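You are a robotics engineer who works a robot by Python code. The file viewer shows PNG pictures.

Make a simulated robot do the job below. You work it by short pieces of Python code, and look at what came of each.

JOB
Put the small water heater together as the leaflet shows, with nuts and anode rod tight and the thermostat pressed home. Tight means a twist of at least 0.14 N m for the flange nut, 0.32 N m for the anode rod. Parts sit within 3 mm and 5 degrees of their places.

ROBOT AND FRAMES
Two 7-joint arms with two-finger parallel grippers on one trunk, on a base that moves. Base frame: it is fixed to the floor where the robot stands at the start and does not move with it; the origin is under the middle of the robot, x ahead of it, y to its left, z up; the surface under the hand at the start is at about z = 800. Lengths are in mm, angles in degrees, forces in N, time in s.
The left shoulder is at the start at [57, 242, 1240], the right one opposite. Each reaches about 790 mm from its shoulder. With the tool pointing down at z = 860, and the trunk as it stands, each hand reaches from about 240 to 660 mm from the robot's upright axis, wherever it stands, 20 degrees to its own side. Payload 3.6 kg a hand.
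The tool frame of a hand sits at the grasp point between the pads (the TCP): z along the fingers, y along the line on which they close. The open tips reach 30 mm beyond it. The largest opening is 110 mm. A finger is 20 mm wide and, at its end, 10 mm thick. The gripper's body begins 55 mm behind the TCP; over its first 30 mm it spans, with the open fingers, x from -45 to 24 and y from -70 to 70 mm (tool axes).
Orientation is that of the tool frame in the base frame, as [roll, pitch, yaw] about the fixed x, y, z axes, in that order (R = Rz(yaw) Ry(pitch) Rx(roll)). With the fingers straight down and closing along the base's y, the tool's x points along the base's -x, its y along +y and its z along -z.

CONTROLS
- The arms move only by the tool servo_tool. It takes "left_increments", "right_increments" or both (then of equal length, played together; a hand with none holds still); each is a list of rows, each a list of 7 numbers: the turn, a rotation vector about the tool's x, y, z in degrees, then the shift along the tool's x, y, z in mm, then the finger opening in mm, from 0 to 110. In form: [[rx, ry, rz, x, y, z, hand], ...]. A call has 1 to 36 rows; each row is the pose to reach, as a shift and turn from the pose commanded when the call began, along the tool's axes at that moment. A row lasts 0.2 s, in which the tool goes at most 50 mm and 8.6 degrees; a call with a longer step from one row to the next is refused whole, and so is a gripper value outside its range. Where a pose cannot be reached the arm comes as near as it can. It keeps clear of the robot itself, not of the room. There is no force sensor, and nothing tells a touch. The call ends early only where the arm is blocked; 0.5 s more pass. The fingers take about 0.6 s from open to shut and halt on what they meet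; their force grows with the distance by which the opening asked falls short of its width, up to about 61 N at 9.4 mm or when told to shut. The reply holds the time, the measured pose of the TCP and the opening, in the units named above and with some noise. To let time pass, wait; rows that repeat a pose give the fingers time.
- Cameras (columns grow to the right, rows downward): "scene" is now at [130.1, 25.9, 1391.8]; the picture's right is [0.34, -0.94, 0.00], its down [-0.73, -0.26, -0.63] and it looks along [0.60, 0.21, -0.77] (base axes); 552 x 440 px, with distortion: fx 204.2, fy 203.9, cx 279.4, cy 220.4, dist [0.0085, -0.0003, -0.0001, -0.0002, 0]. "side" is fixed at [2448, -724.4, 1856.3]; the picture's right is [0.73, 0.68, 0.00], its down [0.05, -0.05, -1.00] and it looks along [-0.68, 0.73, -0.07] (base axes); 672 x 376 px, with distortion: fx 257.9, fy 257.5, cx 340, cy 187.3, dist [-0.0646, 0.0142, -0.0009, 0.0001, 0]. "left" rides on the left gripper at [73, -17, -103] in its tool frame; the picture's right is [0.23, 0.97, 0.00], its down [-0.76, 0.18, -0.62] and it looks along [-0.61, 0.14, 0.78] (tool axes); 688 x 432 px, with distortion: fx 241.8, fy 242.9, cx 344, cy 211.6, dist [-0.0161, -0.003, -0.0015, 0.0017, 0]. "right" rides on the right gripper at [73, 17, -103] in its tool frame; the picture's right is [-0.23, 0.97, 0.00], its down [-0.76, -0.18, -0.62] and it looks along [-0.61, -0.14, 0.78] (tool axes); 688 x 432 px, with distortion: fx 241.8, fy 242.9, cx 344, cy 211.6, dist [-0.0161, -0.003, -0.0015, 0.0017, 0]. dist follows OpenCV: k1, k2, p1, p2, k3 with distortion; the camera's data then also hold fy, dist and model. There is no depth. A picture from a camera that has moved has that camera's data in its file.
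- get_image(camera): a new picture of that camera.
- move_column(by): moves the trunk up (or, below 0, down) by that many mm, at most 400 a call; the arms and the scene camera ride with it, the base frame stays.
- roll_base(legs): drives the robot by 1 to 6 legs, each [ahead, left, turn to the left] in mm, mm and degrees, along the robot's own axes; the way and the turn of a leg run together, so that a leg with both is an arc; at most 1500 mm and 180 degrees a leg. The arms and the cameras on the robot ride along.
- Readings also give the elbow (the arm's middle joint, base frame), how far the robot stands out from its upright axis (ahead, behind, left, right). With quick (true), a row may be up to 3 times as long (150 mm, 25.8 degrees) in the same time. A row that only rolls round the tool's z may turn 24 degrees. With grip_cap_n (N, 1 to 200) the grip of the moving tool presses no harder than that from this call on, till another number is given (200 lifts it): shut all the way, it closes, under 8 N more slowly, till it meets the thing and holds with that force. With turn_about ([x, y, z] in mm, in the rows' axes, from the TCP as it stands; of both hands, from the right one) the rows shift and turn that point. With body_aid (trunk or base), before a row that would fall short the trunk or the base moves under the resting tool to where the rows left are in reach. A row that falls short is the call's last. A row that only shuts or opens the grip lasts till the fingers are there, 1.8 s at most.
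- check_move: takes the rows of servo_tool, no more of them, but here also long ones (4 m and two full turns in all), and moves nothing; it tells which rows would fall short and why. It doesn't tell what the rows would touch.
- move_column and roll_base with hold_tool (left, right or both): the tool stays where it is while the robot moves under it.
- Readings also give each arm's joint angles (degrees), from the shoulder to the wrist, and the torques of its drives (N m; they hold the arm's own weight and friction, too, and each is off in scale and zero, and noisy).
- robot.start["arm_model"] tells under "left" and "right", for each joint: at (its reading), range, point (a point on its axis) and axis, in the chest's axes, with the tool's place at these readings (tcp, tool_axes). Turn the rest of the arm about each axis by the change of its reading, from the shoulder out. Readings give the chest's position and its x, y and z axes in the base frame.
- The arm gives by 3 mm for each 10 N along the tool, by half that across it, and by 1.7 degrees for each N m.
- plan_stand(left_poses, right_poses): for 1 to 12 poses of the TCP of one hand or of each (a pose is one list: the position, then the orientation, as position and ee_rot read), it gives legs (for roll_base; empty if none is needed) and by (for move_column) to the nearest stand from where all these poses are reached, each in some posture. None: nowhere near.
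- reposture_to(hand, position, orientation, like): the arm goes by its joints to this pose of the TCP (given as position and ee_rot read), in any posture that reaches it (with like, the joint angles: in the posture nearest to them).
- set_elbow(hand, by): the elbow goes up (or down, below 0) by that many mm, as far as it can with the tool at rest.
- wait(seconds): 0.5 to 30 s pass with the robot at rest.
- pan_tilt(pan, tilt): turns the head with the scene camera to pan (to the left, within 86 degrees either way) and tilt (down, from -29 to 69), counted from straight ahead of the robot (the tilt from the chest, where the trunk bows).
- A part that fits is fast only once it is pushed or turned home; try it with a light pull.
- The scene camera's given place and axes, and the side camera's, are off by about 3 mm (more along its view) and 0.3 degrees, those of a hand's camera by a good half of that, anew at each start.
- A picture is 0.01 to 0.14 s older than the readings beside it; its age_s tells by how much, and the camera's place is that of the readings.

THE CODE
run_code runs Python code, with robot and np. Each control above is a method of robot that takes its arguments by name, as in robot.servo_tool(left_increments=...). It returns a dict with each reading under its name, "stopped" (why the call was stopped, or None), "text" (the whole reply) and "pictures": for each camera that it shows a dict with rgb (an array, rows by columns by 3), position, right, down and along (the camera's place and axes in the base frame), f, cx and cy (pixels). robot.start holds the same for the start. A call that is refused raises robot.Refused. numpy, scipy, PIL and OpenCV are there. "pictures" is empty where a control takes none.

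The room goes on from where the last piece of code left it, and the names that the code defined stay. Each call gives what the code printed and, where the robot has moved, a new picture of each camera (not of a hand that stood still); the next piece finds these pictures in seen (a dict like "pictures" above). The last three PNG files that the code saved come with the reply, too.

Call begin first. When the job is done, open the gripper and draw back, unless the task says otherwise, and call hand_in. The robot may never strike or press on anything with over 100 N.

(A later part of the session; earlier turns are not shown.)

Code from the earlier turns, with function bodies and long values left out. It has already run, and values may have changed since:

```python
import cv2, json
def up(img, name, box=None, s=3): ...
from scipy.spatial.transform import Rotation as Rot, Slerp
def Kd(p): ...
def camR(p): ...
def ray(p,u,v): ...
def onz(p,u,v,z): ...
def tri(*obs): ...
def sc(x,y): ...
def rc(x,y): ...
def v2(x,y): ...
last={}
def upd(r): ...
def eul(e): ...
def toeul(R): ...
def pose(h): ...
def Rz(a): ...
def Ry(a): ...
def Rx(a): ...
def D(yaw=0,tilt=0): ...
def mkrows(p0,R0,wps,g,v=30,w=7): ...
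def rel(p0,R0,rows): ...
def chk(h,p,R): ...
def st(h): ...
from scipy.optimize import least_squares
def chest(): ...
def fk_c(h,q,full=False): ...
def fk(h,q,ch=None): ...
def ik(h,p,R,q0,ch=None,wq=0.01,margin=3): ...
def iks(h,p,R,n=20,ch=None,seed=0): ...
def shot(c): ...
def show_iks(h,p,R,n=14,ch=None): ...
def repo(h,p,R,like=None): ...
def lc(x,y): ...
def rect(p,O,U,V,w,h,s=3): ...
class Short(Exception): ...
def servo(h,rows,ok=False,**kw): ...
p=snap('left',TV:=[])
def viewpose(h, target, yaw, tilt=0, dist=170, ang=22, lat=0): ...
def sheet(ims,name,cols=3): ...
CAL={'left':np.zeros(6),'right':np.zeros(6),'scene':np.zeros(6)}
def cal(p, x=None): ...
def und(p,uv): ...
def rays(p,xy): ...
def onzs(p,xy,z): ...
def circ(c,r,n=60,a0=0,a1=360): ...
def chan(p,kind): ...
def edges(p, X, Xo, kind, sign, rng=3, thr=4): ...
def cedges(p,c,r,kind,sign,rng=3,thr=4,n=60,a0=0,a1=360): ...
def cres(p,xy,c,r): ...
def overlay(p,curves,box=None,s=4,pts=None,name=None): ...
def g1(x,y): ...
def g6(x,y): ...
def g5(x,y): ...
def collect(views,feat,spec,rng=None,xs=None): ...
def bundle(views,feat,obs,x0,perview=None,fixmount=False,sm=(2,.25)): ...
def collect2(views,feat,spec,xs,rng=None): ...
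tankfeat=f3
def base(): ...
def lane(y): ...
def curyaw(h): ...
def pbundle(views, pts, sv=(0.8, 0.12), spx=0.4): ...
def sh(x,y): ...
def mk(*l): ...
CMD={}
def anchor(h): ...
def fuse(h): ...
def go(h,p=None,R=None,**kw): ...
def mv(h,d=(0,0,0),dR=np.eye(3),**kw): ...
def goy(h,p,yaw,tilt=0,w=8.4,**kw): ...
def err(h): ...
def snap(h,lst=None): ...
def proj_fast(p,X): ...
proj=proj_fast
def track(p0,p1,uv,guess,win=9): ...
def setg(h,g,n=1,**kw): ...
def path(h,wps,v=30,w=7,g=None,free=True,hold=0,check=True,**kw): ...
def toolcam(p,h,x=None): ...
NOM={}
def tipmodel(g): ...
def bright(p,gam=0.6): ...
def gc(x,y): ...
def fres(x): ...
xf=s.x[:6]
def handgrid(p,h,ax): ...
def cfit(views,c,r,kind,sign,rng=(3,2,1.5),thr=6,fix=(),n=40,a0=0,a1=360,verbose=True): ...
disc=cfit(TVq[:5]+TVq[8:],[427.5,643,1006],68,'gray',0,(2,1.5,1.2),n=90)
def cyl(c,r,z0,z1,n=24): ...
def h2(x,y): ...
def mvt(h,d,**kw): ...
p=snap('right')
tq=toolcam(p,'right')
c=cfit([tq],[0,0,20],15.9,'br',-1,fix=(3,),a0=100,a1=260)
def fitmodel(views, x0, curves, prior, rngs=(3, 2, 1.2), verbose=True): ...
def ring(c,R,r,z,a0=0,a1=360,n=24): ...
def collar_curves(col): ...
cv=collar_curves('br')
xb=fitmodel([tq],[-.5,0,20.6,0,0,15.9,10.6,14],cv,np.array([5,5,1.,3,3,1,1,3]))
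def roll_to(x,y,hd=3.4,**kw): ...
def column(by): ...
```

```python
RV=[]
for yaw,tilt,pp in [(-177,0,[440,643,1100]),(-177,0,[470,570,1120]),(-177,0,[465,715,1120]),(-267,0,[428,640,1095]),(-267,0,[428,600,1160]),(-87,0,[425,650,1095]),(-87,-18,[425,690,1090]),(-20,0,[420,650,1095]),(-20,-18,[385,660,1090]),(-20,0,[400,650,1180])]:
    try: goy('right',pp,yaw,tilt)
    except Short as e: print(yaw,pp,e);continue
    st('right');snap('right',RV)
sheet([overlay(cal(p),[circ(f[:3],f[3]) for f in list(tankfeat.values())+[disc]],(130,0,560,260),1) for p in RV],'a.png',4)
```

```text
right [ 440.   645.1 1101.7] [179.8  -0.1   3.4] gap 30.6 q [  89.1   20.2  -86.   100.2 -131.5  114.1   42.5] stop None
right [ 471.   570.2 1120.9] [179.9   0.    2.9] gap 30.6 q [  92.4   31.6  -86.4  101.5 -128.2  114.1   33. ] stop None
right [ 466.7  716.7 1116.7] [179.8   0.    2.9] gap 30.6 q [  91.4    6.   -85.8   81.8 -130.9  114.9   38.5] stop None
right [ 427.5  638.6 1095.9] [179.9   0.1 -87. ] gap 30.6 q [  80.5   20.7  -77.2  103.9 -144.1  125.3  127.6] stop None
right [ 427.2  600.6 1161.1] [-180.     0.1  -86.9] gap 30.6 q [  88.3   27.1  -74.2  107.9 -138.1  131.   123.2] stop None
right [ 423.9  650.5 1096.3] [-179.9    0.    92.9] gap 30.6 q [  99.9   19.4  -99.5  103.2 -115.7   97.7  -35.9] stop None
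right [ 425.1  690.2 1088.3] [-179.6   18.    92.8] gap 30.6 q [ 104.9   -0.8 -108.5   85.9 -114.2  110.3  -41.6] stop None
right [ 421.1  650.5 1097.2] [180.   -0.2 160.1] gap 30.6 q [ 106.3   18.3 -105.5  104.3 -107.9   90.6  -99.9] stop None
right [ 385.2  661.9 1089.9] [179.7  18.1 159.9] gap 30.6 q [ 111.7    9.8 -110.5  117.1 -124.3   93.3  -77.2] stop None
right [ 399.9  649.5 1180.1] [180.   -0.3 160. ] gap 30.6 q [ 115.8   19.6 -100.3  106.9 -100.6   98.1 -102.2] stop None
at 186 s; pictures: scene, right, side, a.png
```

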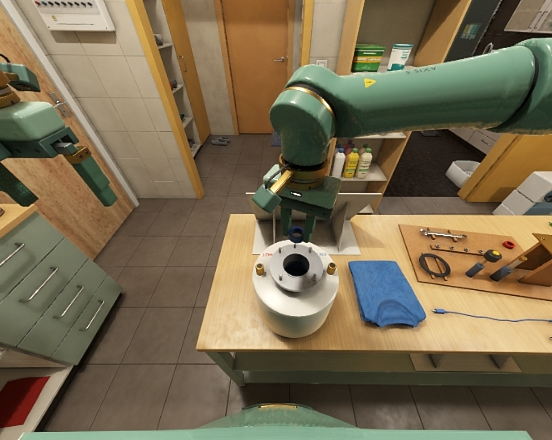

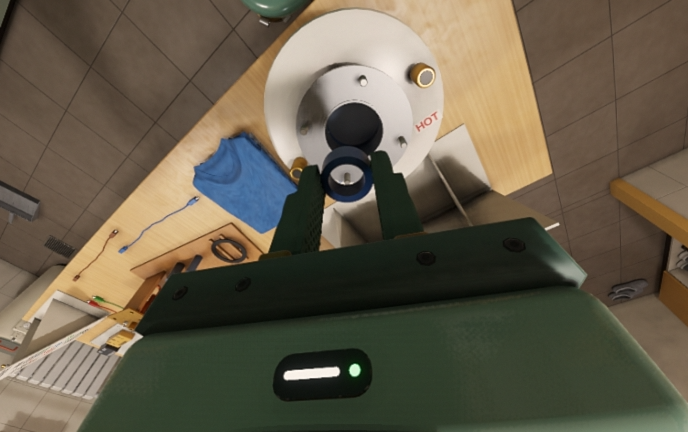

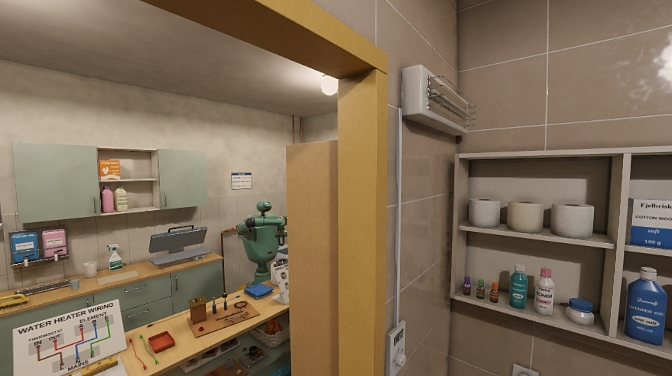

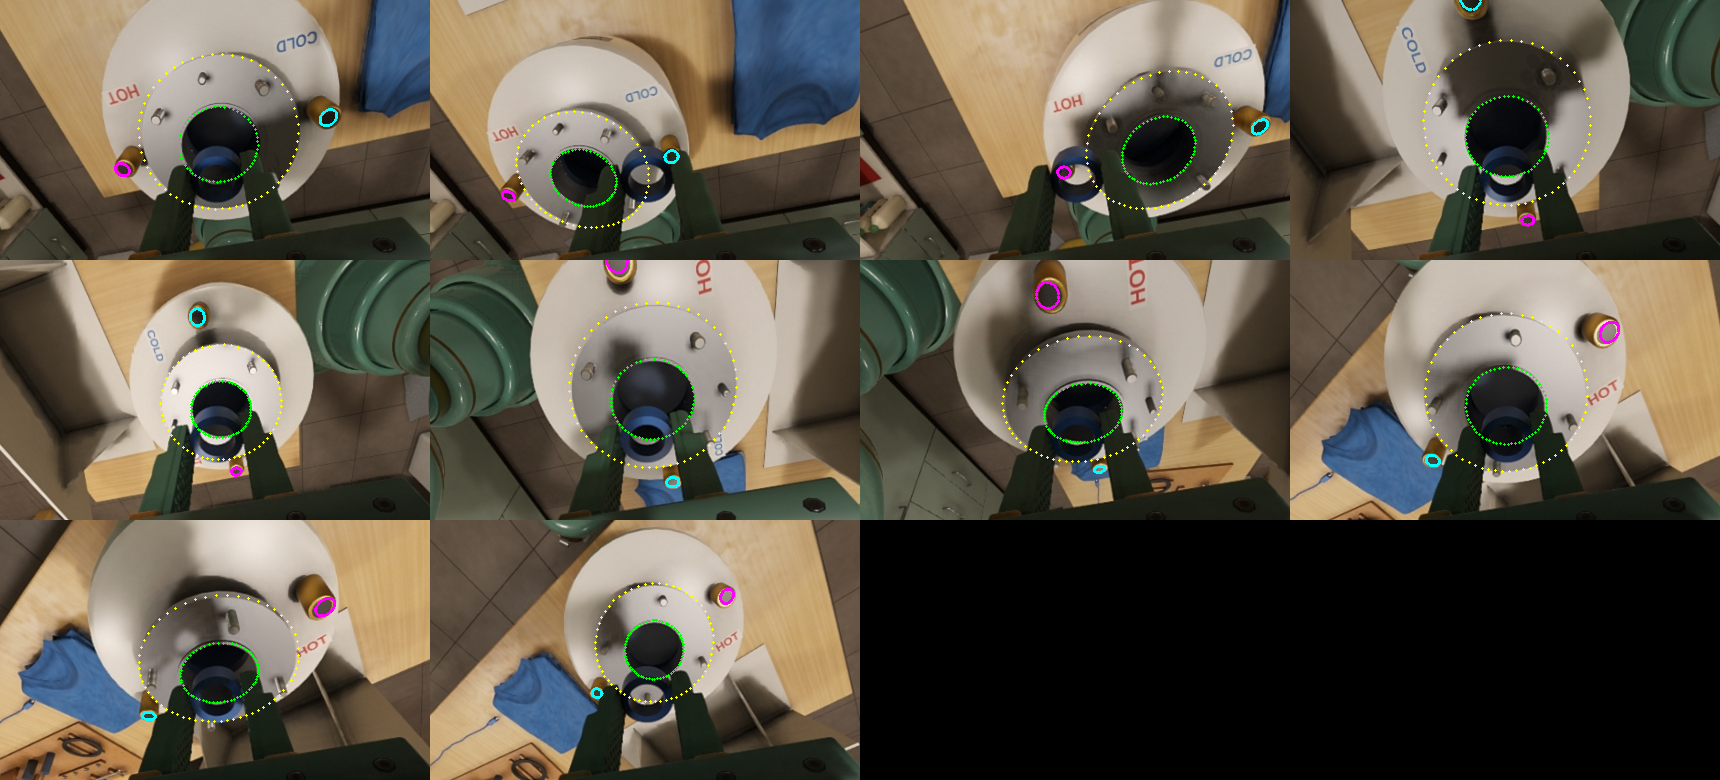

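```python
def hull(mask,q,X):
    uv=np.atleast_2d(proj(q,X));cv2.fillConvexPoly(mask,cv2.convexHull(np.int32(np.round(uv))),1)
def box(x,y,z): return np.array([[a,b,c] for a in x for b in y for c in z],float)
def gmask(p,gap,held=None,dil=3):
    h=p['cam'];q=toolcam(p,h);m=np.zeros(p['rgb'].shape[:2],'u1')
    for s in(-1,1):
        hull(m,q,box((-10.5,10.5),(s*gap/2,s*(gap/2+12)),(30.5,0)));hull(m,q,box((-12,12),(s*gap/2,s*(gap/2+17)),(3,-55)))
    hull(m,q,box((-20,25),(-58,58),(-54,-78)))
    poly=np.array([[135,335],[586,283],[688,380],[688,432],[60,432]]) if h=='right' else np.array([[100,285],[570,340],[630,432],[0,432],[0,400]])
    cv2.fillConvexPoly(m,poly.astype('i4'),1)
    if held is not None: hull(m,q,held)
    return cv2.dilate(m,np.ones((2*dil+1,)*2,'u1'))
_edges=edges
def edges(p,X,Xo,kind,sign,rng=3,thr=4):
    uv,ok=_edges(p,X,Xo,kind,sign,rng,thr)
    if 'mask' in p and len(uv):
        H,W=p['mask'].shape;i=np.round(uv).astype(int);bad=p['mask'][i[:,1].clip(0,H-1),i[:,0].clip(0,W-1)]>0
        idx=np.where(ok)[0];ok=ok.copy();ok[idx[bad]]=False;uv=uv[~bad]
    return uv,ok
def avgcam(p):
    # camera pose from the mean of the picture's own data and the TCP reading
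    h=p['cam'];t,R=p['tcp'];s=-1 if h=='left' else 1
    q=dict(p);q['position']=(np.array(p['position'])+t+R@np.array([72.7,17.1*s,-103.]))/2
    M=camR(p)+NOM[h]@R.T;U_,_,Vt=np.linalg.svd(M);q['right'],q['down'],q['along']=U_@Vt;return q
def facing(q,X,c):  # True where the wall at X faces away from the camera
    n=X[:,:2]-np.array(c[:2]);return ((q['position'][:2]-X[:,:2])*n).sum(1)<0
TN=['cx','cy','yaw','zl','rh','zd','rd','zt','rt','pd','zp','rp']
T0=np.array([427.55,643.05,4.32,1008.6,33.76,1006.4,67.8,972.1,112.66,92.87,1003.3,6.5])
def tpos(T,a,b,z): return np.r_[T[:2]+Rz(T[2])[:2,:2]@[a,b],z]
def tank_curves(T,q,use=('hole','disc','top','pipes')):
    out=[];I3=np.eye(3)
    if 'hole' in use: out.append((*ring(tpos(T,0,0,T[3]),I3,T[4],0,0,360,48),'gray',1,6))
    for nm,z,r,kind,sg,thr,n in(('disc',T[5],T[6],'gray',0,6,80),('top',T[7],T[8],'gray',0,8,80)):
        if nm not in use: continue
        X,Xo=ring(tpos(T,0,0,z),I3,r,0,0,360,n);k=q.setdefault('_vis'+nm,facing(q,X,T));out.append((X[k],Xo[k],kind,sg,thr))
    if 'pipes' in use:
        for s in(1,-1): out.append((*ring(tpos(T,0,s*T[9],T[10]),I3,T[11],0,0,360,20),'rb',1,8))
    return out
def match(q,curves,rg):
    ob=[]
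    for j,(X,Xo,kind,sign,thr) in enumerate(curves):
        if len(X)<2: continue
        uv,ok=edges(q,X,Xo,kind,sign,rg,thr)
        n=proj(q,Xo)-proj(q,X);n/=np.linalg.norm(n,axis=1)[:,None]
        if ok.sum()>2: ob.append((j,uv,ok,n[ok]))
    return ob
def mres(q,curves,ob): return np.concatenate([((np.atleast_2d(proj(q,curves[j][0][ok]))-uv)*n).sum(1) for j,uv,ok,n in ob])
heldcollar=cyl([0,0],17,20,35)
for p in TV: p['mask']=gmask(p,110)
for p in RV: p['mask']=gmask(p,31,heldcollar)
AV=[avgcam(p) for p in TV+RV]
for p in AV: tank_curves(T0,p)
from scipy.sparse import lil_matrix
def jointba(x,rg):
    nv=len(AV)
    def un(x): return x[:12],{'left':x[12:18],'right':x[18:24]},x[24:26],x[26:].reshape(-1,6)
    T,M,fx,pv=un(x)
    obs=[match(q,tank_curves(T,q),rg) for q in [cal(p,M[p['cam']]+pv[i]) for i,p in enumerate(AV)]]
    def f(x,parts=False):
        T,M,fx,pv=un(x);out=[]
        for i,p in enumerate(AV):
            q=cal(p,M[p['cam']]+pv[i]);r=mres(q,tank_curves(T,q),obs[i])/.4
            r=np.sign(r)*np.sqrt(np.log1p(r*r))*0.6
            out.append(np.r_[r,pv[i,:3]/.5,pv[i,3:]/.12])
        out.append(np.r_[fres(np.r_[M['right'],fx]),M['left'][:3]/2,M['left'][3:]/.2])
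        return out if parts else np.concatenate(out)
    parts=f(x,True);Sp=lil_matrix((sum(map(len,parts)),len(x)),dtype=int);o=0
    for i,r in enumerate(parts):
        Sp[o:o+len(r),:26]=1
        if i<nv: Sp[o:o+len(r),26+6*i:32+6*i]=1
        o+=len(r)
    s=least_squares(f,x,jac_sparsity=Sp,x_scale='jac',max_nfev=25,tr_options=dict(atol=1e-10,btol=1e-10));return s,un(s.x)
x=np.r_[T0,np.zeros(6),xf,1.6,.96,np.zeros(6*len(AV))]
for rg in(3,2,1.3):
    s,(T,M,fx,pv)=jointba(x,rg);x=s.x;print(dict(zip(TN,np.round(T,2).tolist())),M,fx,s.cost)
print(pv.std(0));J=s.jac.toarray();cov=np.linalg.inv(J.T@J);print(np.sqrt(np.diag(cov))[:26])
```

```text
{'cx': 428.12, 'cy': 642.74, 'yaw': 4.22, 'zl': 1007.49, 'rh': 33.59, 'zd': 1004.94, 'rd': 67.57, 'zt': 970.08, 'rt': 112.57, 'pd': 92.61, 'zp': 1002.12, 'rp': 6.47} {'left': array([-0.58,  0.54,  1.45,  0.22, -0.06,  0.07]), 'right': array([-1.08,  0.71, -1.05,  0.14, -0.13,  0.02])} [1.75 0.96] 316.6276885289475
{'cx': 428.21, 'cy': 642.76, 'yaw': 4.27, 'zl': 1007.64, 'rh': 33.61, 'zd': 1005.18, 'rd': 67.61, 'zt': 970.75, 'rt': 112.45, 'pd': 92.52, 'zp': 1002.39, 'rp': 6.55} {'left': array([-0.34, -0.26,  1.51,  0.03, -0.11,  0.03]), 'right': array([-1.01,  0.5 , -1.15,  0.06, -0.15,  0.  ])} [1.78 0.96] 204.95436790599297
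{'cx': 428.21, 'cy': 642.74, 'yaw': 4.28, 'zl': 1007.61, 'rh': 33.6, 'zd': 1005.14, 'rd': 67.59, 'zt': 970.71, 'rt': 112.41, 'pd': 92.51, 'zp': 1002.33, 'rp': 6.55} {'left': array([-0.36, -0.2 ,  1.58,  0.05, -0.1 ,  0.01]), 'right': array([-1.02,  0.54, -1.14,  0.08, -0.15, -0.  ])} [1.78 0.96] 180.3663102558554
[0.27 0.3  0.35 0.05 0.04 0.03]
[0.14 0.15 0.07 0.43 0.09 0.46 0.17 0.59 0.3  0.23 0.45 0.03 0.23 0.34 0.44 0.07 0.06 0.08 0.17 0.23 0.44 0.08 0.06 0.06 0.26 0.01]
at 186 s; pictures: none, as the robot has not moved
```

```python
CAL['left']=M['left'].copy();CAL['right']=M['right'].copy();TK=T.copy()
def tcp_of(q,h):
    tq=toolcam(q,h);R=camR(q).T@camR(tq);return q['position']-R@tq['position'],R
def locate(p,curves,held=None,rngs=(4,2,1.3),show=None,box=None,s=3,sp=(1.,.12)):
    h=p['cam'];p['mask']=gmask(p,last[h+'_finger_gap'],held);a=avgcam(p);curves(a);x=np.zeros(6)
    for rg in rngs:
        q=cal(a,CAL[h]+x);cs=curves(q);ob=match(q,cs,rg)
        def f(y):
            r=mres(cal(a,CAL[h]+y),cs,ob)/.4
            return np.r_[np.sign(r)*np.sqrt(np.log1p(r*r))*.6,y[:3]/sp[0],y[3:]/sp[1]]
        sol=least_squares(f,x);x=sol.x
    q=cal(a,CAL[h]+x);r=mres(q,cs,ob);t,R=tcp_of(q,h)
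    print('located',t,'rot',np.degrees(Rot.from_matrix(R@CMD[h][1].T).as_rotvec()),'minus cmd',t-CMD[h][0],'n',len(r),'med %.2f'%np.median(np.abs(r)))
    if show: overlay(q,[c[0] for c in cs if len(c[0])],box or (170,0,520,240),s,name=show)
    return q,t,R
tankc=lambda q:tank_curves(TK,q)
tq=toolcam(RV[0],'right');tq.pop('mask',None)
xb=fitmodel([tq],[-.5,0,21.3,0,0,15.9,10.6,14],collar_curves('br'),np.array([5,5,.5,1,1,1,1,3]))
COLD=tpos(TK,0,-TK[9],TK[10]);HOT=tpos(TK,0,TK[9],TK[10]);print(COLD,HOT)
goy('right',[COLD[0],COLD[1],1100],-85.7)
go('right',[COLD[0],COLD[1],1055],D(-85.7),v=15)
go('right',[COLD[0],COLD[1],1048],D(-85.7),v=4)
p=snap('right');q,t,R=locate(p,tankc,heldcollar,show='a.png',s=4)
```

```text
fit [-0.6  -0.13 21.29 -0.19  0.38 16.04 10.95 13.54] n 53 med 0.15
[ 435.11  550.49 1002.33] [ 421.3   735.   1002.33]
located [ 434.8  551.3 1048.7] rot [-0.06  0.17  0.04] minus cmd [-0.43  0.75  0.61] n 83 med 0.12
at 191 s; pictures: scene, right, side, a.png
```

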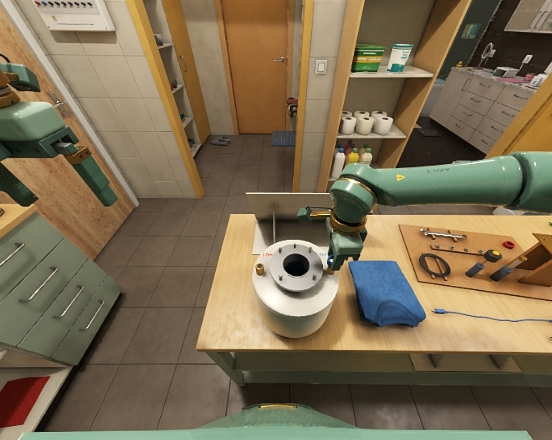

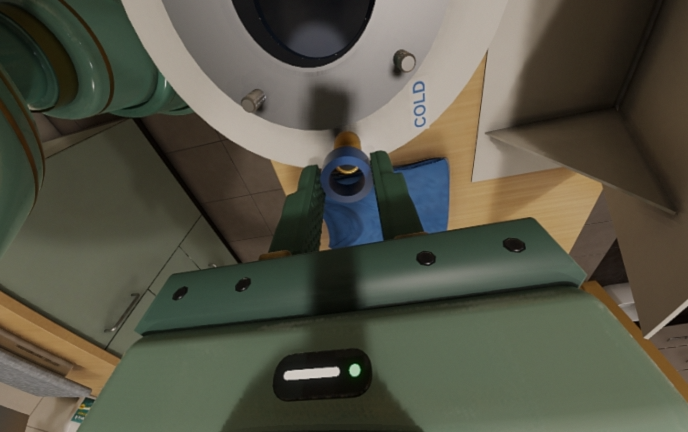

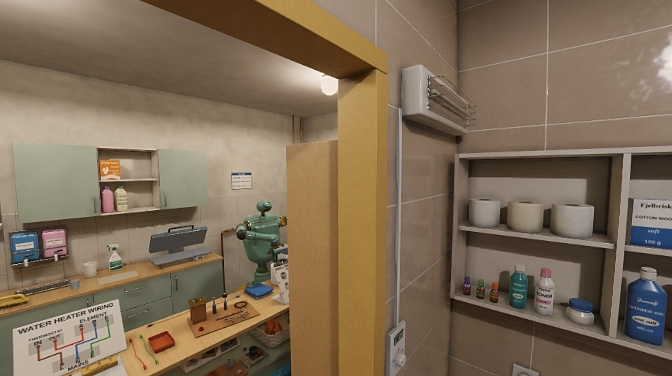

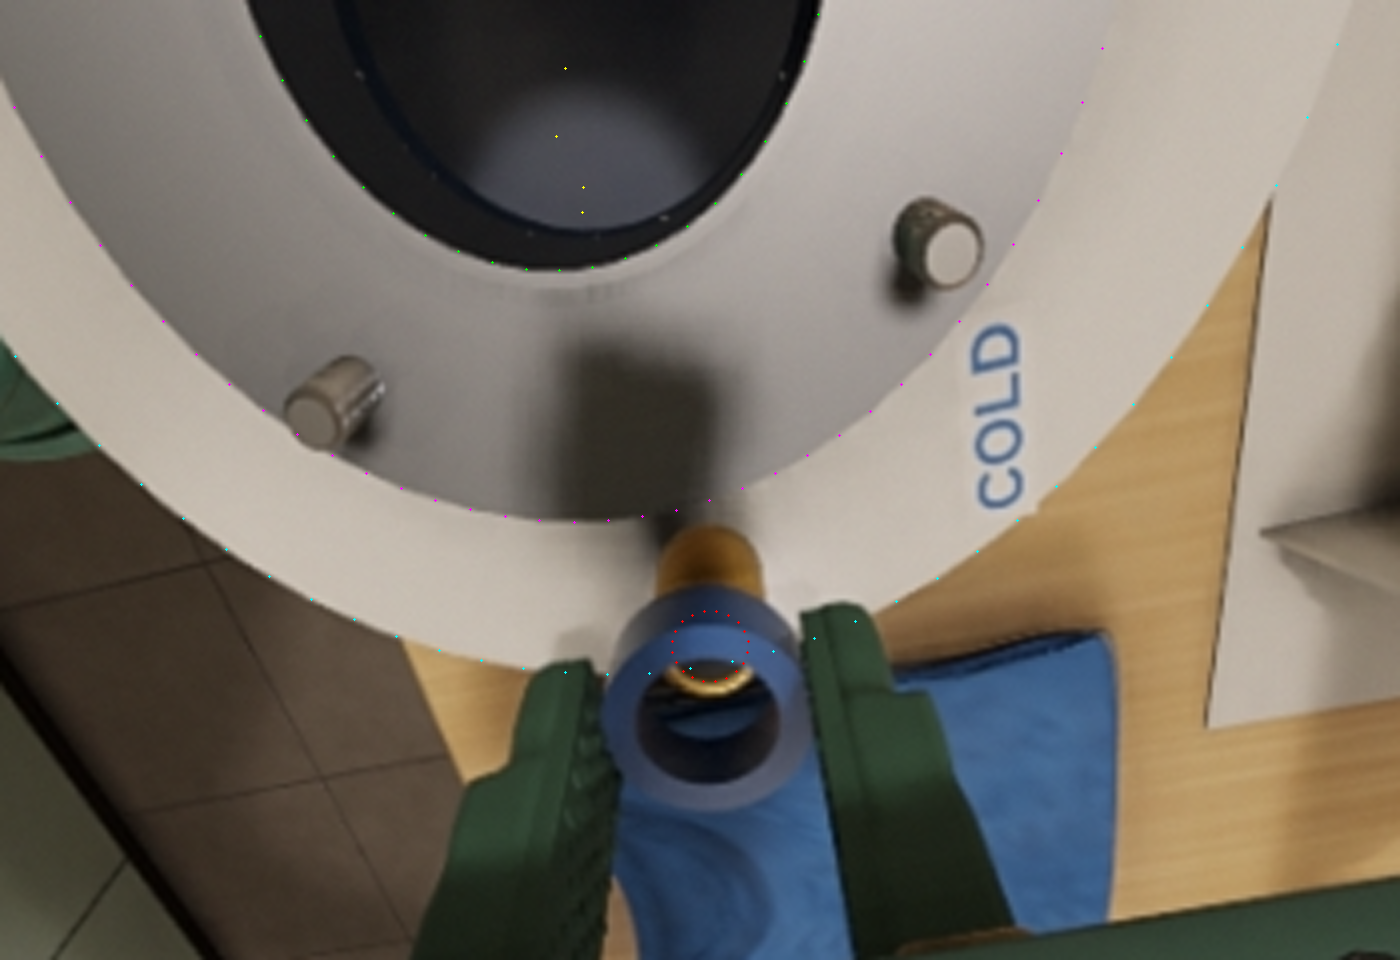

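```python
def partpos(t,R,off): return t+R@np.array(off)
off=[xb[0],xb[1],xb[2]+14]
ims=[]
def zoom(p,box=(290,120,400,220),s=5): 
    x0,y0,x1,y1=box;return cv2.resize(np.ascontiguousarray(bright(p,.75)['rgb'][y0:y1,x0:x1]),None,fx=s,fy=s,interpolation=cv2.INTER_CUBIC)
for dz in(-9,-4,-4):
    e=COLD-partpos(t,R,off);e[2]=dz
    if partpos(t,R,off)[2]<1002: e[:2]=0
    mv('right',e,v=3,free=False)
    p=snap('right');q,t,R=locate(p,tankc,heldcollar);print('  collar bottom - pipe top',partpos(t,R,off)-COLD);ims.append(zoom(p))
sheet(ims,'a.png',3)
```

```text
located [ 434.78  550.7  1039.91] rot [-0.05  0.19  0.04] minus cmd [-0.96  0.32  0.82] n 79 med 0.11
  collar bottom - pipe top [-0.55 -0.42  2.29]
located [ 435.99  550.99 1036.09] rot [-0.01  0.19  0.11] minus cmd [-0.29  0.19  1.01] n 77 med 0.13
  collar bottom - pipe top [ 0.67 -0.11 -1.53]
located [ 435.64  550.65 1031.97] rot [-0.01  0.18 -0.02] minus cmd [-0.65 -0.16  0.88] n 81 med 0.10
  collar bottom - pipe top [ 0.32 -0.45 -5.65]
at 195 s; pictures: scene, right, side, a.png
```

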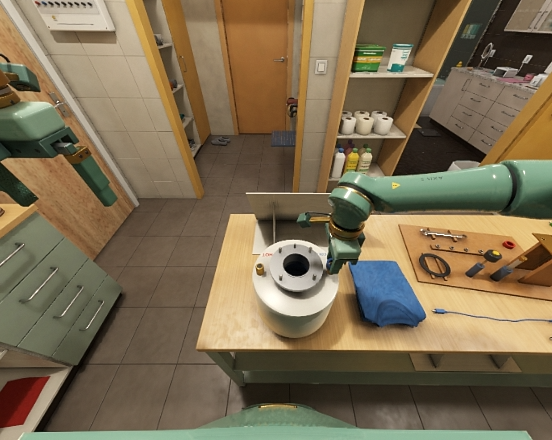

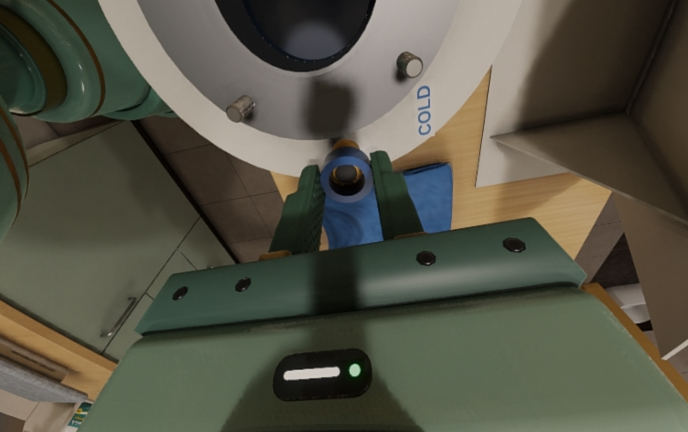

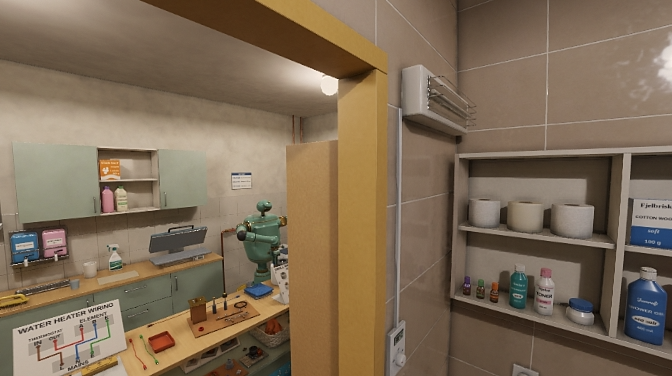

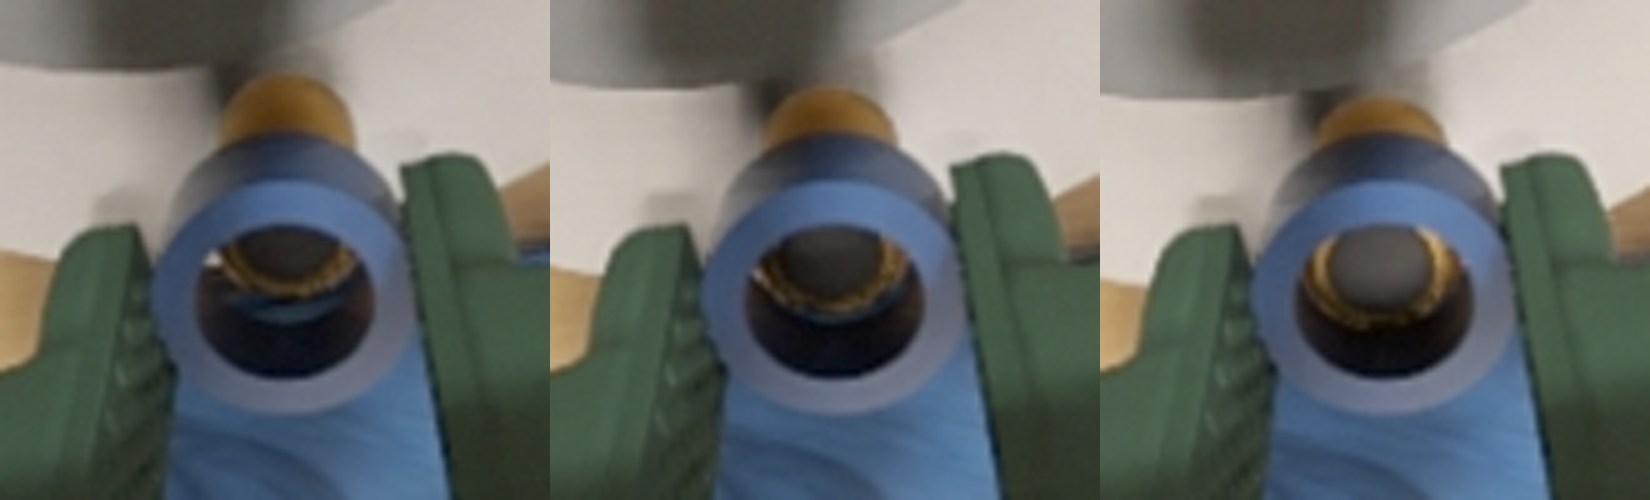

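```python
ims=[]
for dz in(-9,-8,-4,-3,-3):
    mv('right',(0,0,dz),v=3,free=False)
    p=snap('right');q,t,R=locate(p,tankc,heldcollar);print('  collar bottom',partpos(t,R,off),'cmd z %.1f'%CMD['right'][0][2],last['right_joint torques']);ims.append(zoom(p))
    if t[2]-CMD['right'][0][2]>2.6: break
sheet(ims,'a.png',3)
```

```text
located [ 435.8   550.85 1023.01] rot [-0.04  0.21  0.04] minus cmd [-0.48  0.04  0.92] n 76 med 0.11
  collar bottom [435.58 550.22 987.72] cmd z 1022.1 [14.93, -0.01, 7.72, -0.03, -0.19, -0.18, -0.06]
located [ 435.78  550.78 1015.68] rot [-0.02  0.2   0.06] minus cmd [-0.51 -0.03  1.59] n 75 med 0.11
  collar bottom [435.56 550.16 980.39] cmd z 1014.1 [14.54, -0.15, 7.46, 0.18, -0.13, -0.1, -0.07]
located [ 435.74  550.8  1011.3 ] rot [-0.03  0.21  0.02] minus cmd [-0.54 -0.    1.22] n 73 med 0.14
  collar bottom [435.51 550.18 976.02] cmd z 1010.1 [14.55, -0.28, 7.49, 0.12, -0.17, -0.13, -0.08]
located [ 435.56  550.46 1008.01] rot [0.   0.25 0.01] minus cmd [-0.73 -0.35  0.92] n 73 med 0.18
  collar bottom [435.31 549.85 972.72] cmd z 1007.1 [14.66, 1.09, 7.21, -0.22, -0.33, 0.01, -0.08]
located [ 435.61  550.36 1007.12] rot [-0.08  0.08  0.14] minus cmd [-0.68 -0.44  3.03] n 75 med 0.19
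  collar bottom [435.46 549.7  971.83] cmd z 1004.1 [13.27, 0.88, 5.82, -0.4, -0.33, 0.06, -0.07]
at 201 s; pictures: scene, right, side, a.png
```

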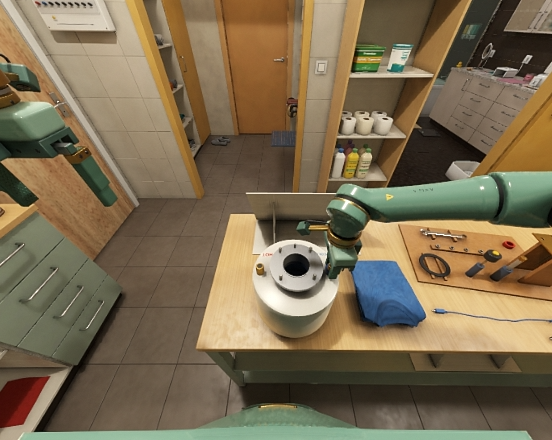

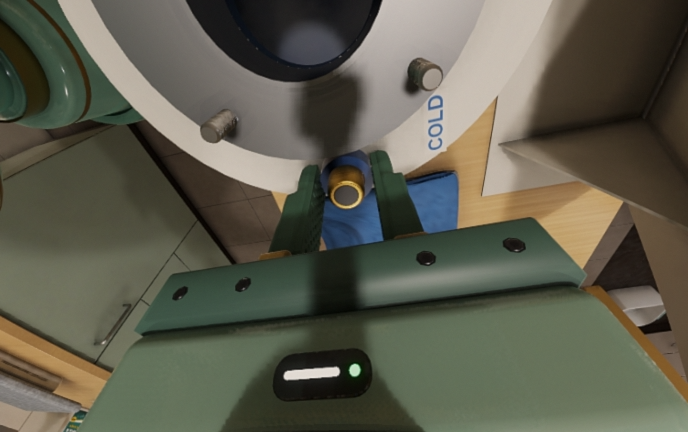

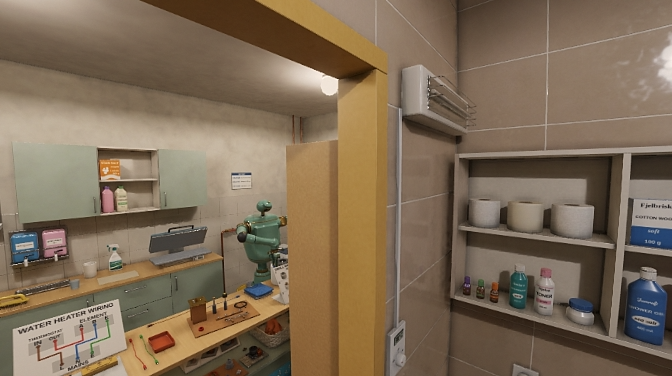

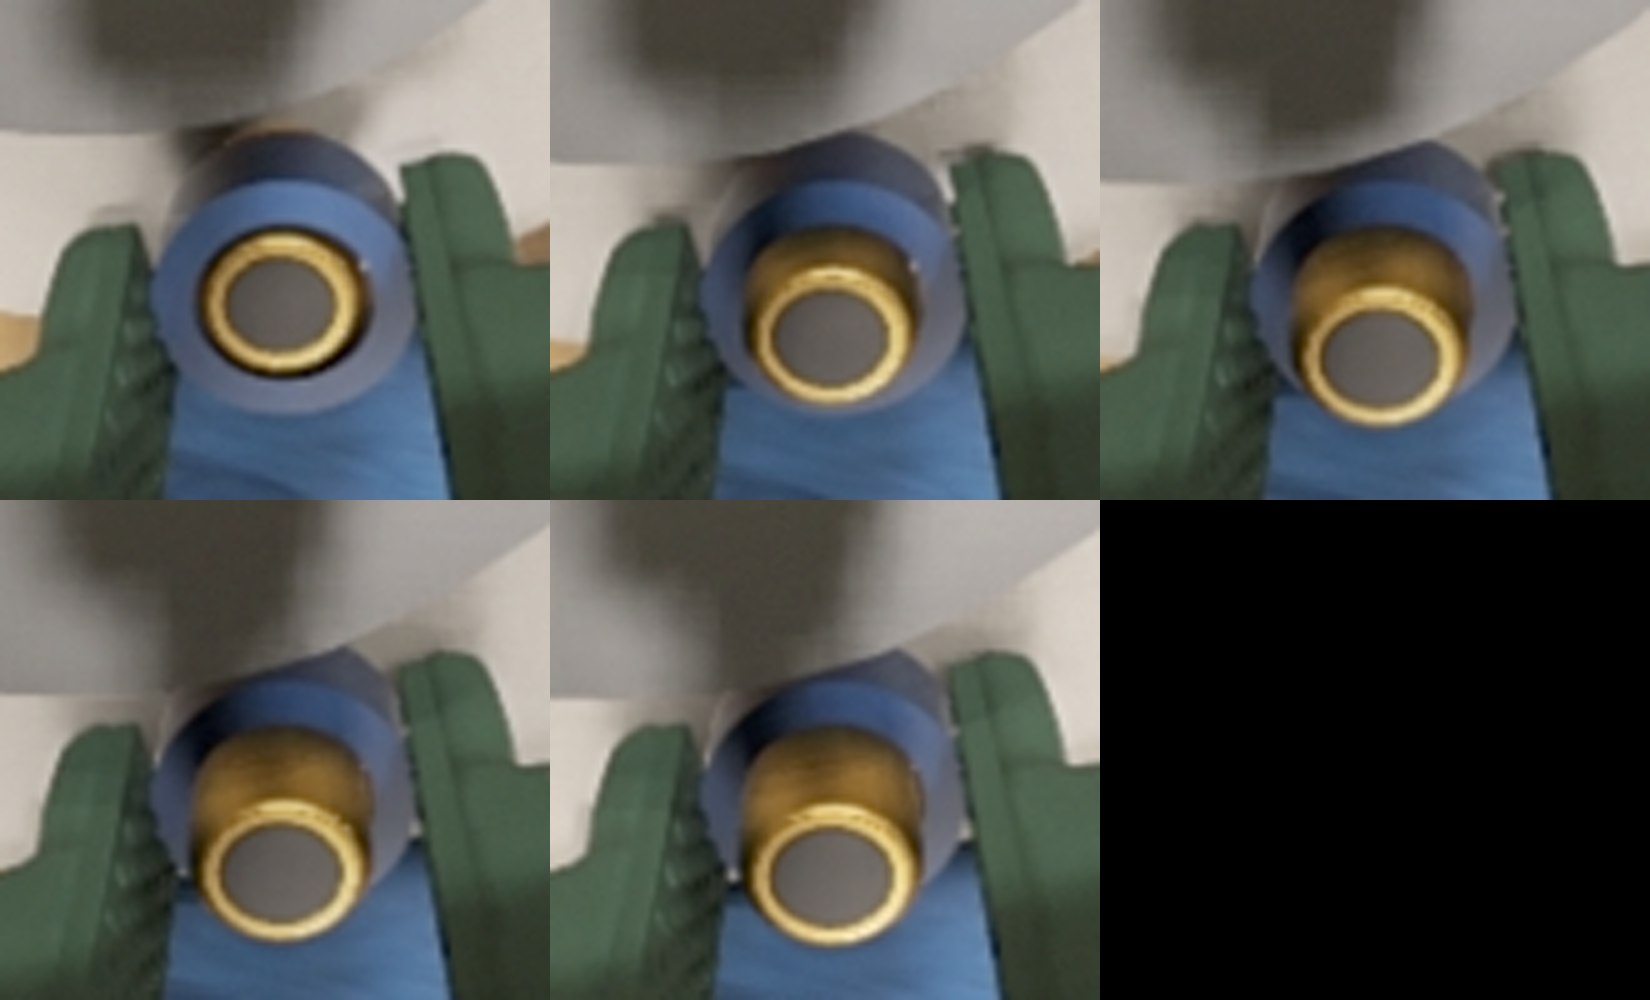

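```python
mv('right',(0,0,-2),v=3,free=False)
p=snap('right');q,t,R=locate(p,tankc,heldcollar);print(last['right_joint torques'])
mv('right',(0,0,4.5),v=3,free=False)
setg('right',48,2)
mv('right',(0,0,90),v=15)
goy('right',[450,500,1100],-250,-10)
p=snap('right');q=cal(avgcam(p))
u=proj(q,COLD).astype(int)
overlay(q,[circ(COLD*[1,1,0]+[0,0,972],16,24),circ(COLD*[1,1,0]+[0,0,986],16,24)],(u[0]-60,max(u[1]-60,0),u[0]+60,u[1]+40),8,name='a.png')
```

```text
located [ 435.42  549.92 1006.42] rot [-0.16  0.02  0.14] minus cmd [-0.87 -0.88  4.33] n 68 med 0.30
[11.37, 0.36, 4.38, -0.51, -0.38, -0.1, -0.06]
at 210 s; pictures: scene, right, side, a.png
```

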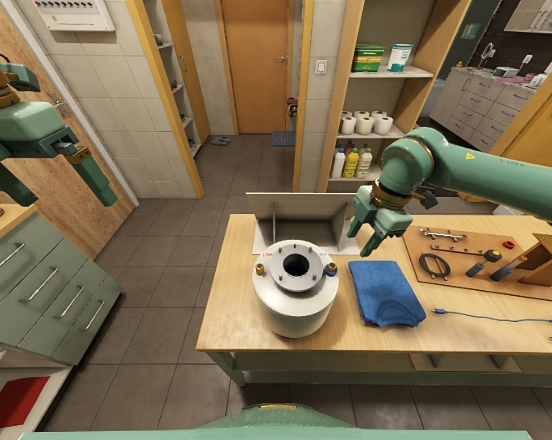

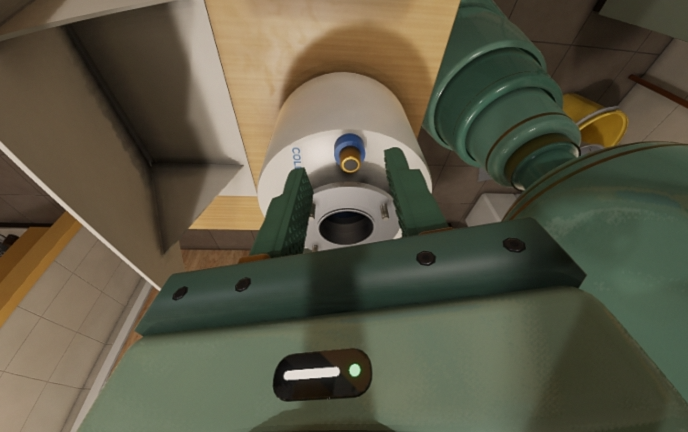

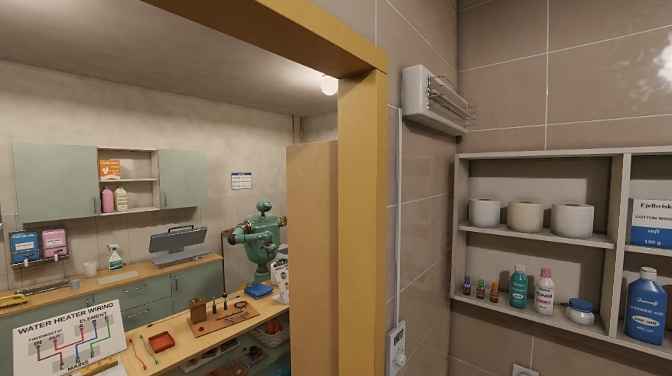

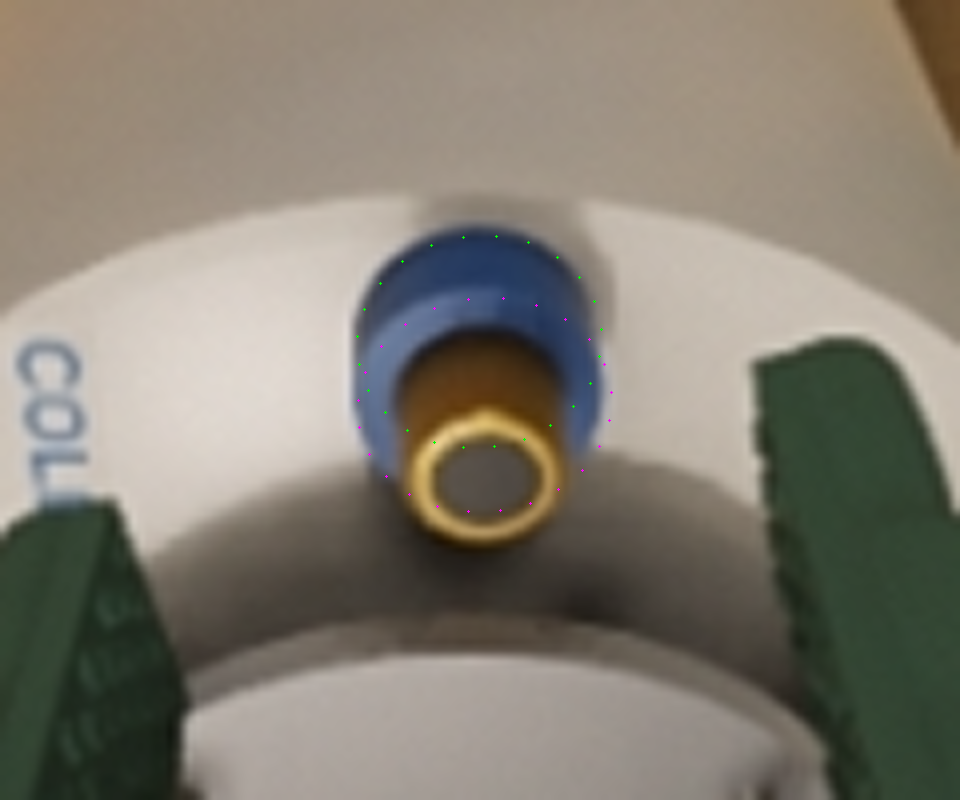

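```python
goy('right',[435,450,1150],-177)
roll_to(lane(50)+5,50)
column(-130);st('left');st('right')
RC=np.array([699.3,-198.7,822.5])
show_iks('right',[RC[0],RC[1],843],D(-186),8)
```

```text
base [58.5 28.9  3.1] None [508.0, 314.0, 582.0, 544.0]
chest [119.4, 36.1, 1163.5] None
left [ 409.8  366.3 1149.1] [179.9  -0.2   3.3] gap 109.4 q [ 121.5   69.2  -78.2  121.4 -125.1  147.5   -1.5] stop None
right [ 476.8 -186.  1019.7] [-180.     0.1    2. ] gap 47.6 q [ 102.4   58.   -83.   124.9 -123.9  119.3   27.8] stop None
   [  82.09   27.45  -79.58   53.17  106.61  -99.05 -115.42] elbow [ 435.07 -308.14 1077.83] margin 50
   [  65.5    17.21  -33.44   53.15   79.64 -122.95 -114.09] elbow [ 418.97 -267.46 1010.51] margin 40
   [  95.7    26.25 -111.63   53.18 -101.93   82.02   10.96] elbow [ 447.04 -302.83 1129.49] margin 35
   [  79.73   26.95  -73.97   53.17 -139.88  102.09    1.82] elbow [ 432.96 -306.28 1068.8 ] margin 24
   [ 61.15   0.44   4.48  53.13 128.37 131.93 -43.27] elbow [ 413.19 -195.34  988.9 ] margin 23
   [  65.83  -12.69   34.7    53.15    7.46 -123.61 -146.48] elbow [ 417.2  -138.06 1008.85] margin 10
at 218 s; pictures: scene, right, left, side
```

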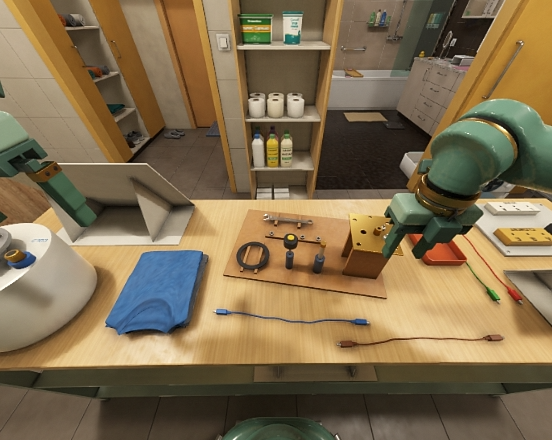

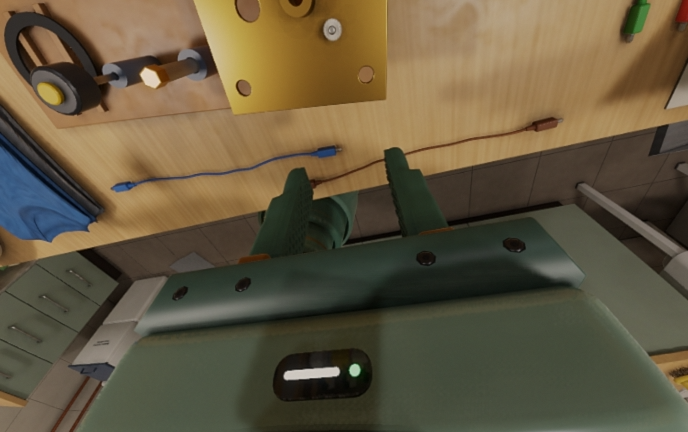

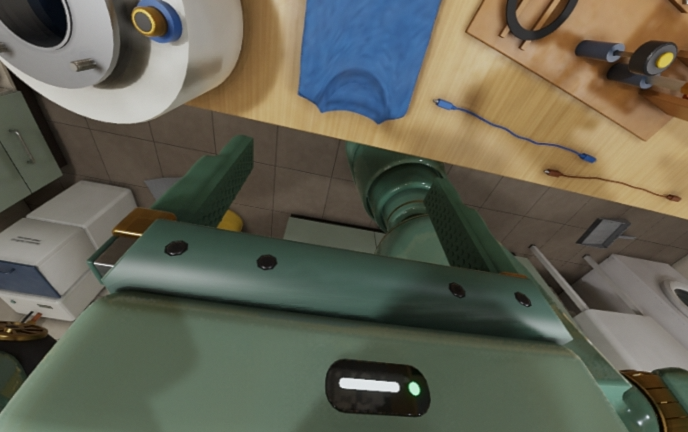

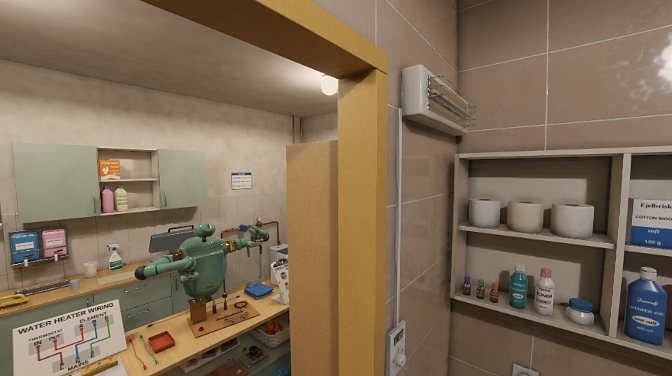

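```python
goy('right',[480,-190,1045],-186)
go('right',[RC[0],RC[1],1040],D(-186));st('right')
go('right',[RC[0],RC[1],930],D(-186),v=20);st('right');print(last['right_elbow'])
p=snap('right');tq=toolcam(p,'right');zt=CMD['right'][0][2]
c=cfit([tq],[0,0,zt-822],15.9,'rg',-1,(5,3,1.5),fix=(2,),a0=80,a1=280)
overlay(tq,[circ(c[:3],c[3],30)],(270,80,430,200),8,name='a.png')
```

```text
right [ 701.2 -196.8 1041.7] [-179.9    0.5   -5.8] gap 47.6 q [ 107.9   29.8  -91.8   57.7 -124.8  118.2   -2.9] stop None
right [ 700.3 -196.9  929.9] [-180.    -0.2   -5.9] gap 47.6 q [  95.1   31.4  -89.1   60.7 -125.7  104.7    5.3] stop None
[442.7, -326.9, 1140.9]
circle [  0.58   0.55 107.98  15.91] n 40 med res 0.09
at 223 s; pictures: scene, right, side, a.png
```

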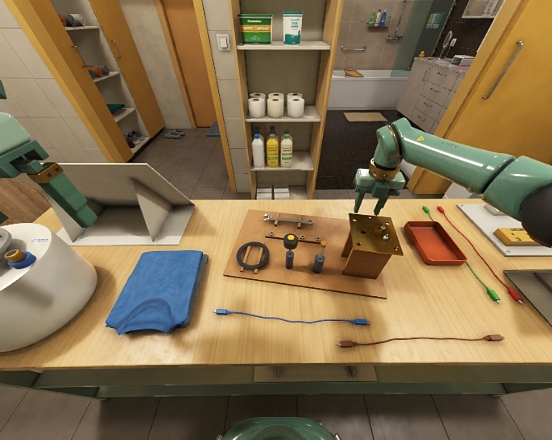

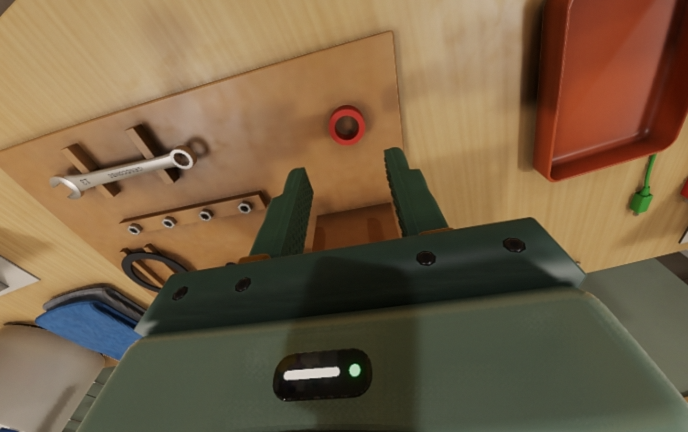

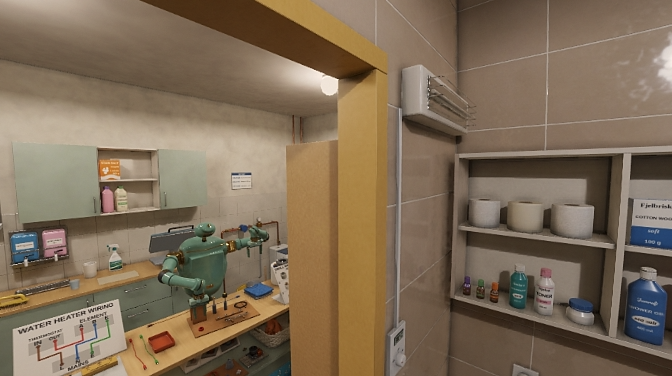

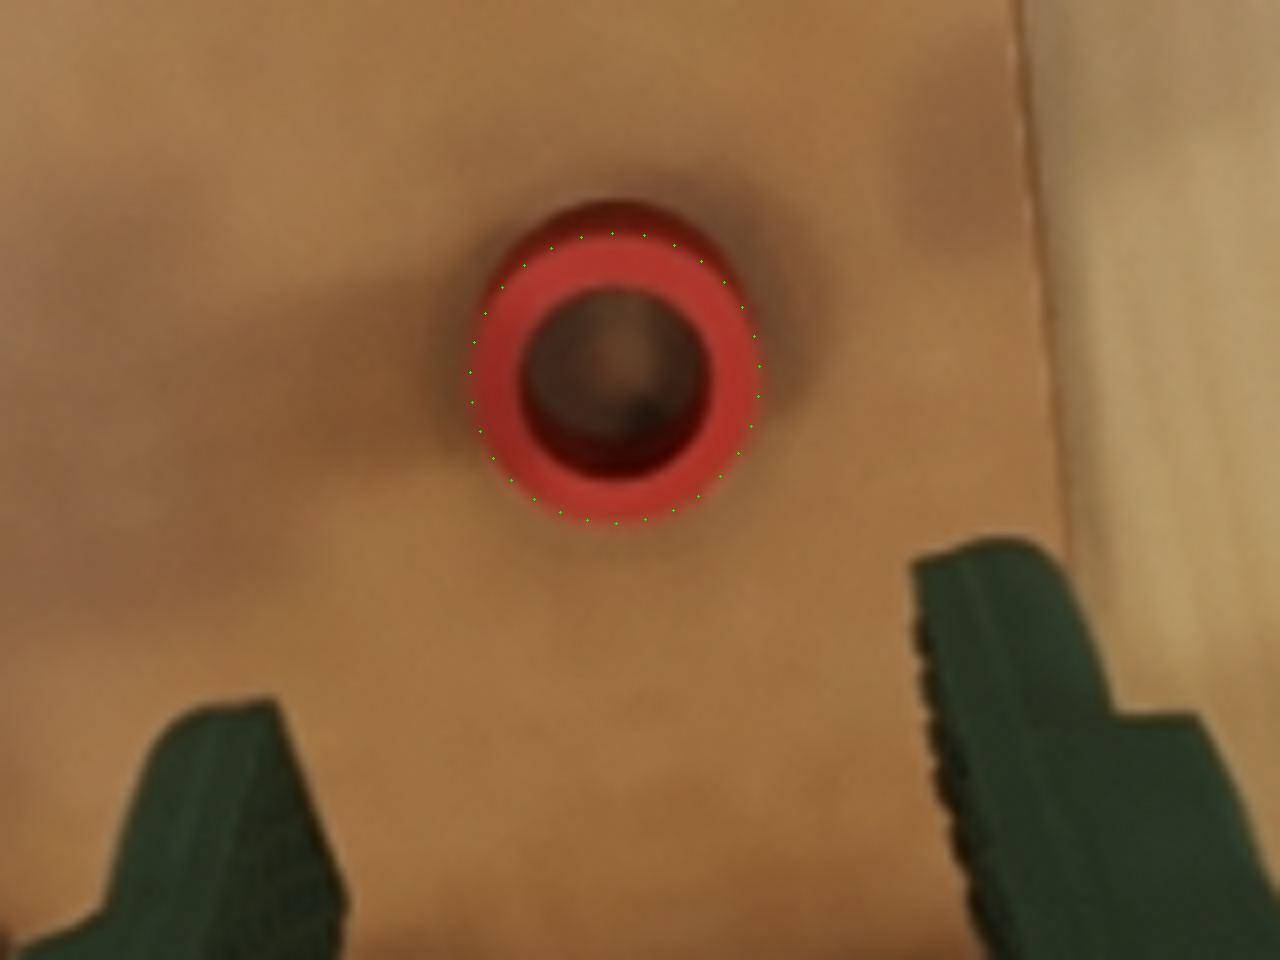

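```python
mvt('right',(c[0],c[1],80),v=14);st('right')
p=snap('right');tq=toolcam(p,'right')
xr=fitmodel([tq],[0,0,28,0,0,16,10.95,13.6],collar_curves('rg'),np.array([5,5,5,.3,.3,.1,.1,1]))
assert abs(xr[0])<4 and abs(xr[1])<4 and abs(xr[2]-28)<4
mvt('right',(xr[0],xr[1],xr[2]-21.3),v=4)
setg('right',0,2,grip_cap_n=25);st('right')
mv('right',(0,0,20),v=8)
mv('right',(0,0,180),v=25);st('right')
p=snap('right');tq=toolcam(p,'right')
xr=fitmodel([tq],[0,0,21.3,0,0,16,10.95,13.6],collar_curves('rg'),np.array([5,5,1,1,1,.1,.1,1]))
overlay(bright(tq),[c[0] for c in collar_curves('rg')(xr,tq)],(290,130,400,215),8,name='a.png')
```

```text
right [ 699.7 -198.9  850.6] [-180.    -0.2   -5.9] gap 47.6 q [  86.5   28.9  -88.1   55.3 -125.7   95.1    7.1] stop None
fit [-0.09 -0.94 29.8   0.05  0.03 16.02 10.91 13.5 ] n 68 med 0.11
right [ 700.1 -198.8  842.2] [-180.    -0.1   -5.9] gap 31.3 q [  85.7   28.   -88.    53.6 -125.6   94.2    6.7] stop None
right [ 700.3 -198.8 1042.4] [-180.    -0.1   -5.9] gap 31.3 q [ 107.9   30.6  -91.2   59.  -125.3  118.2   -2.5] stop None
fit [-1.23 -0.32 21.24 -0.29 -0.79 15.99 10.96 14.01] n 54 med 0.09
at 231 s; pictures: scene, right, side, a.png
```

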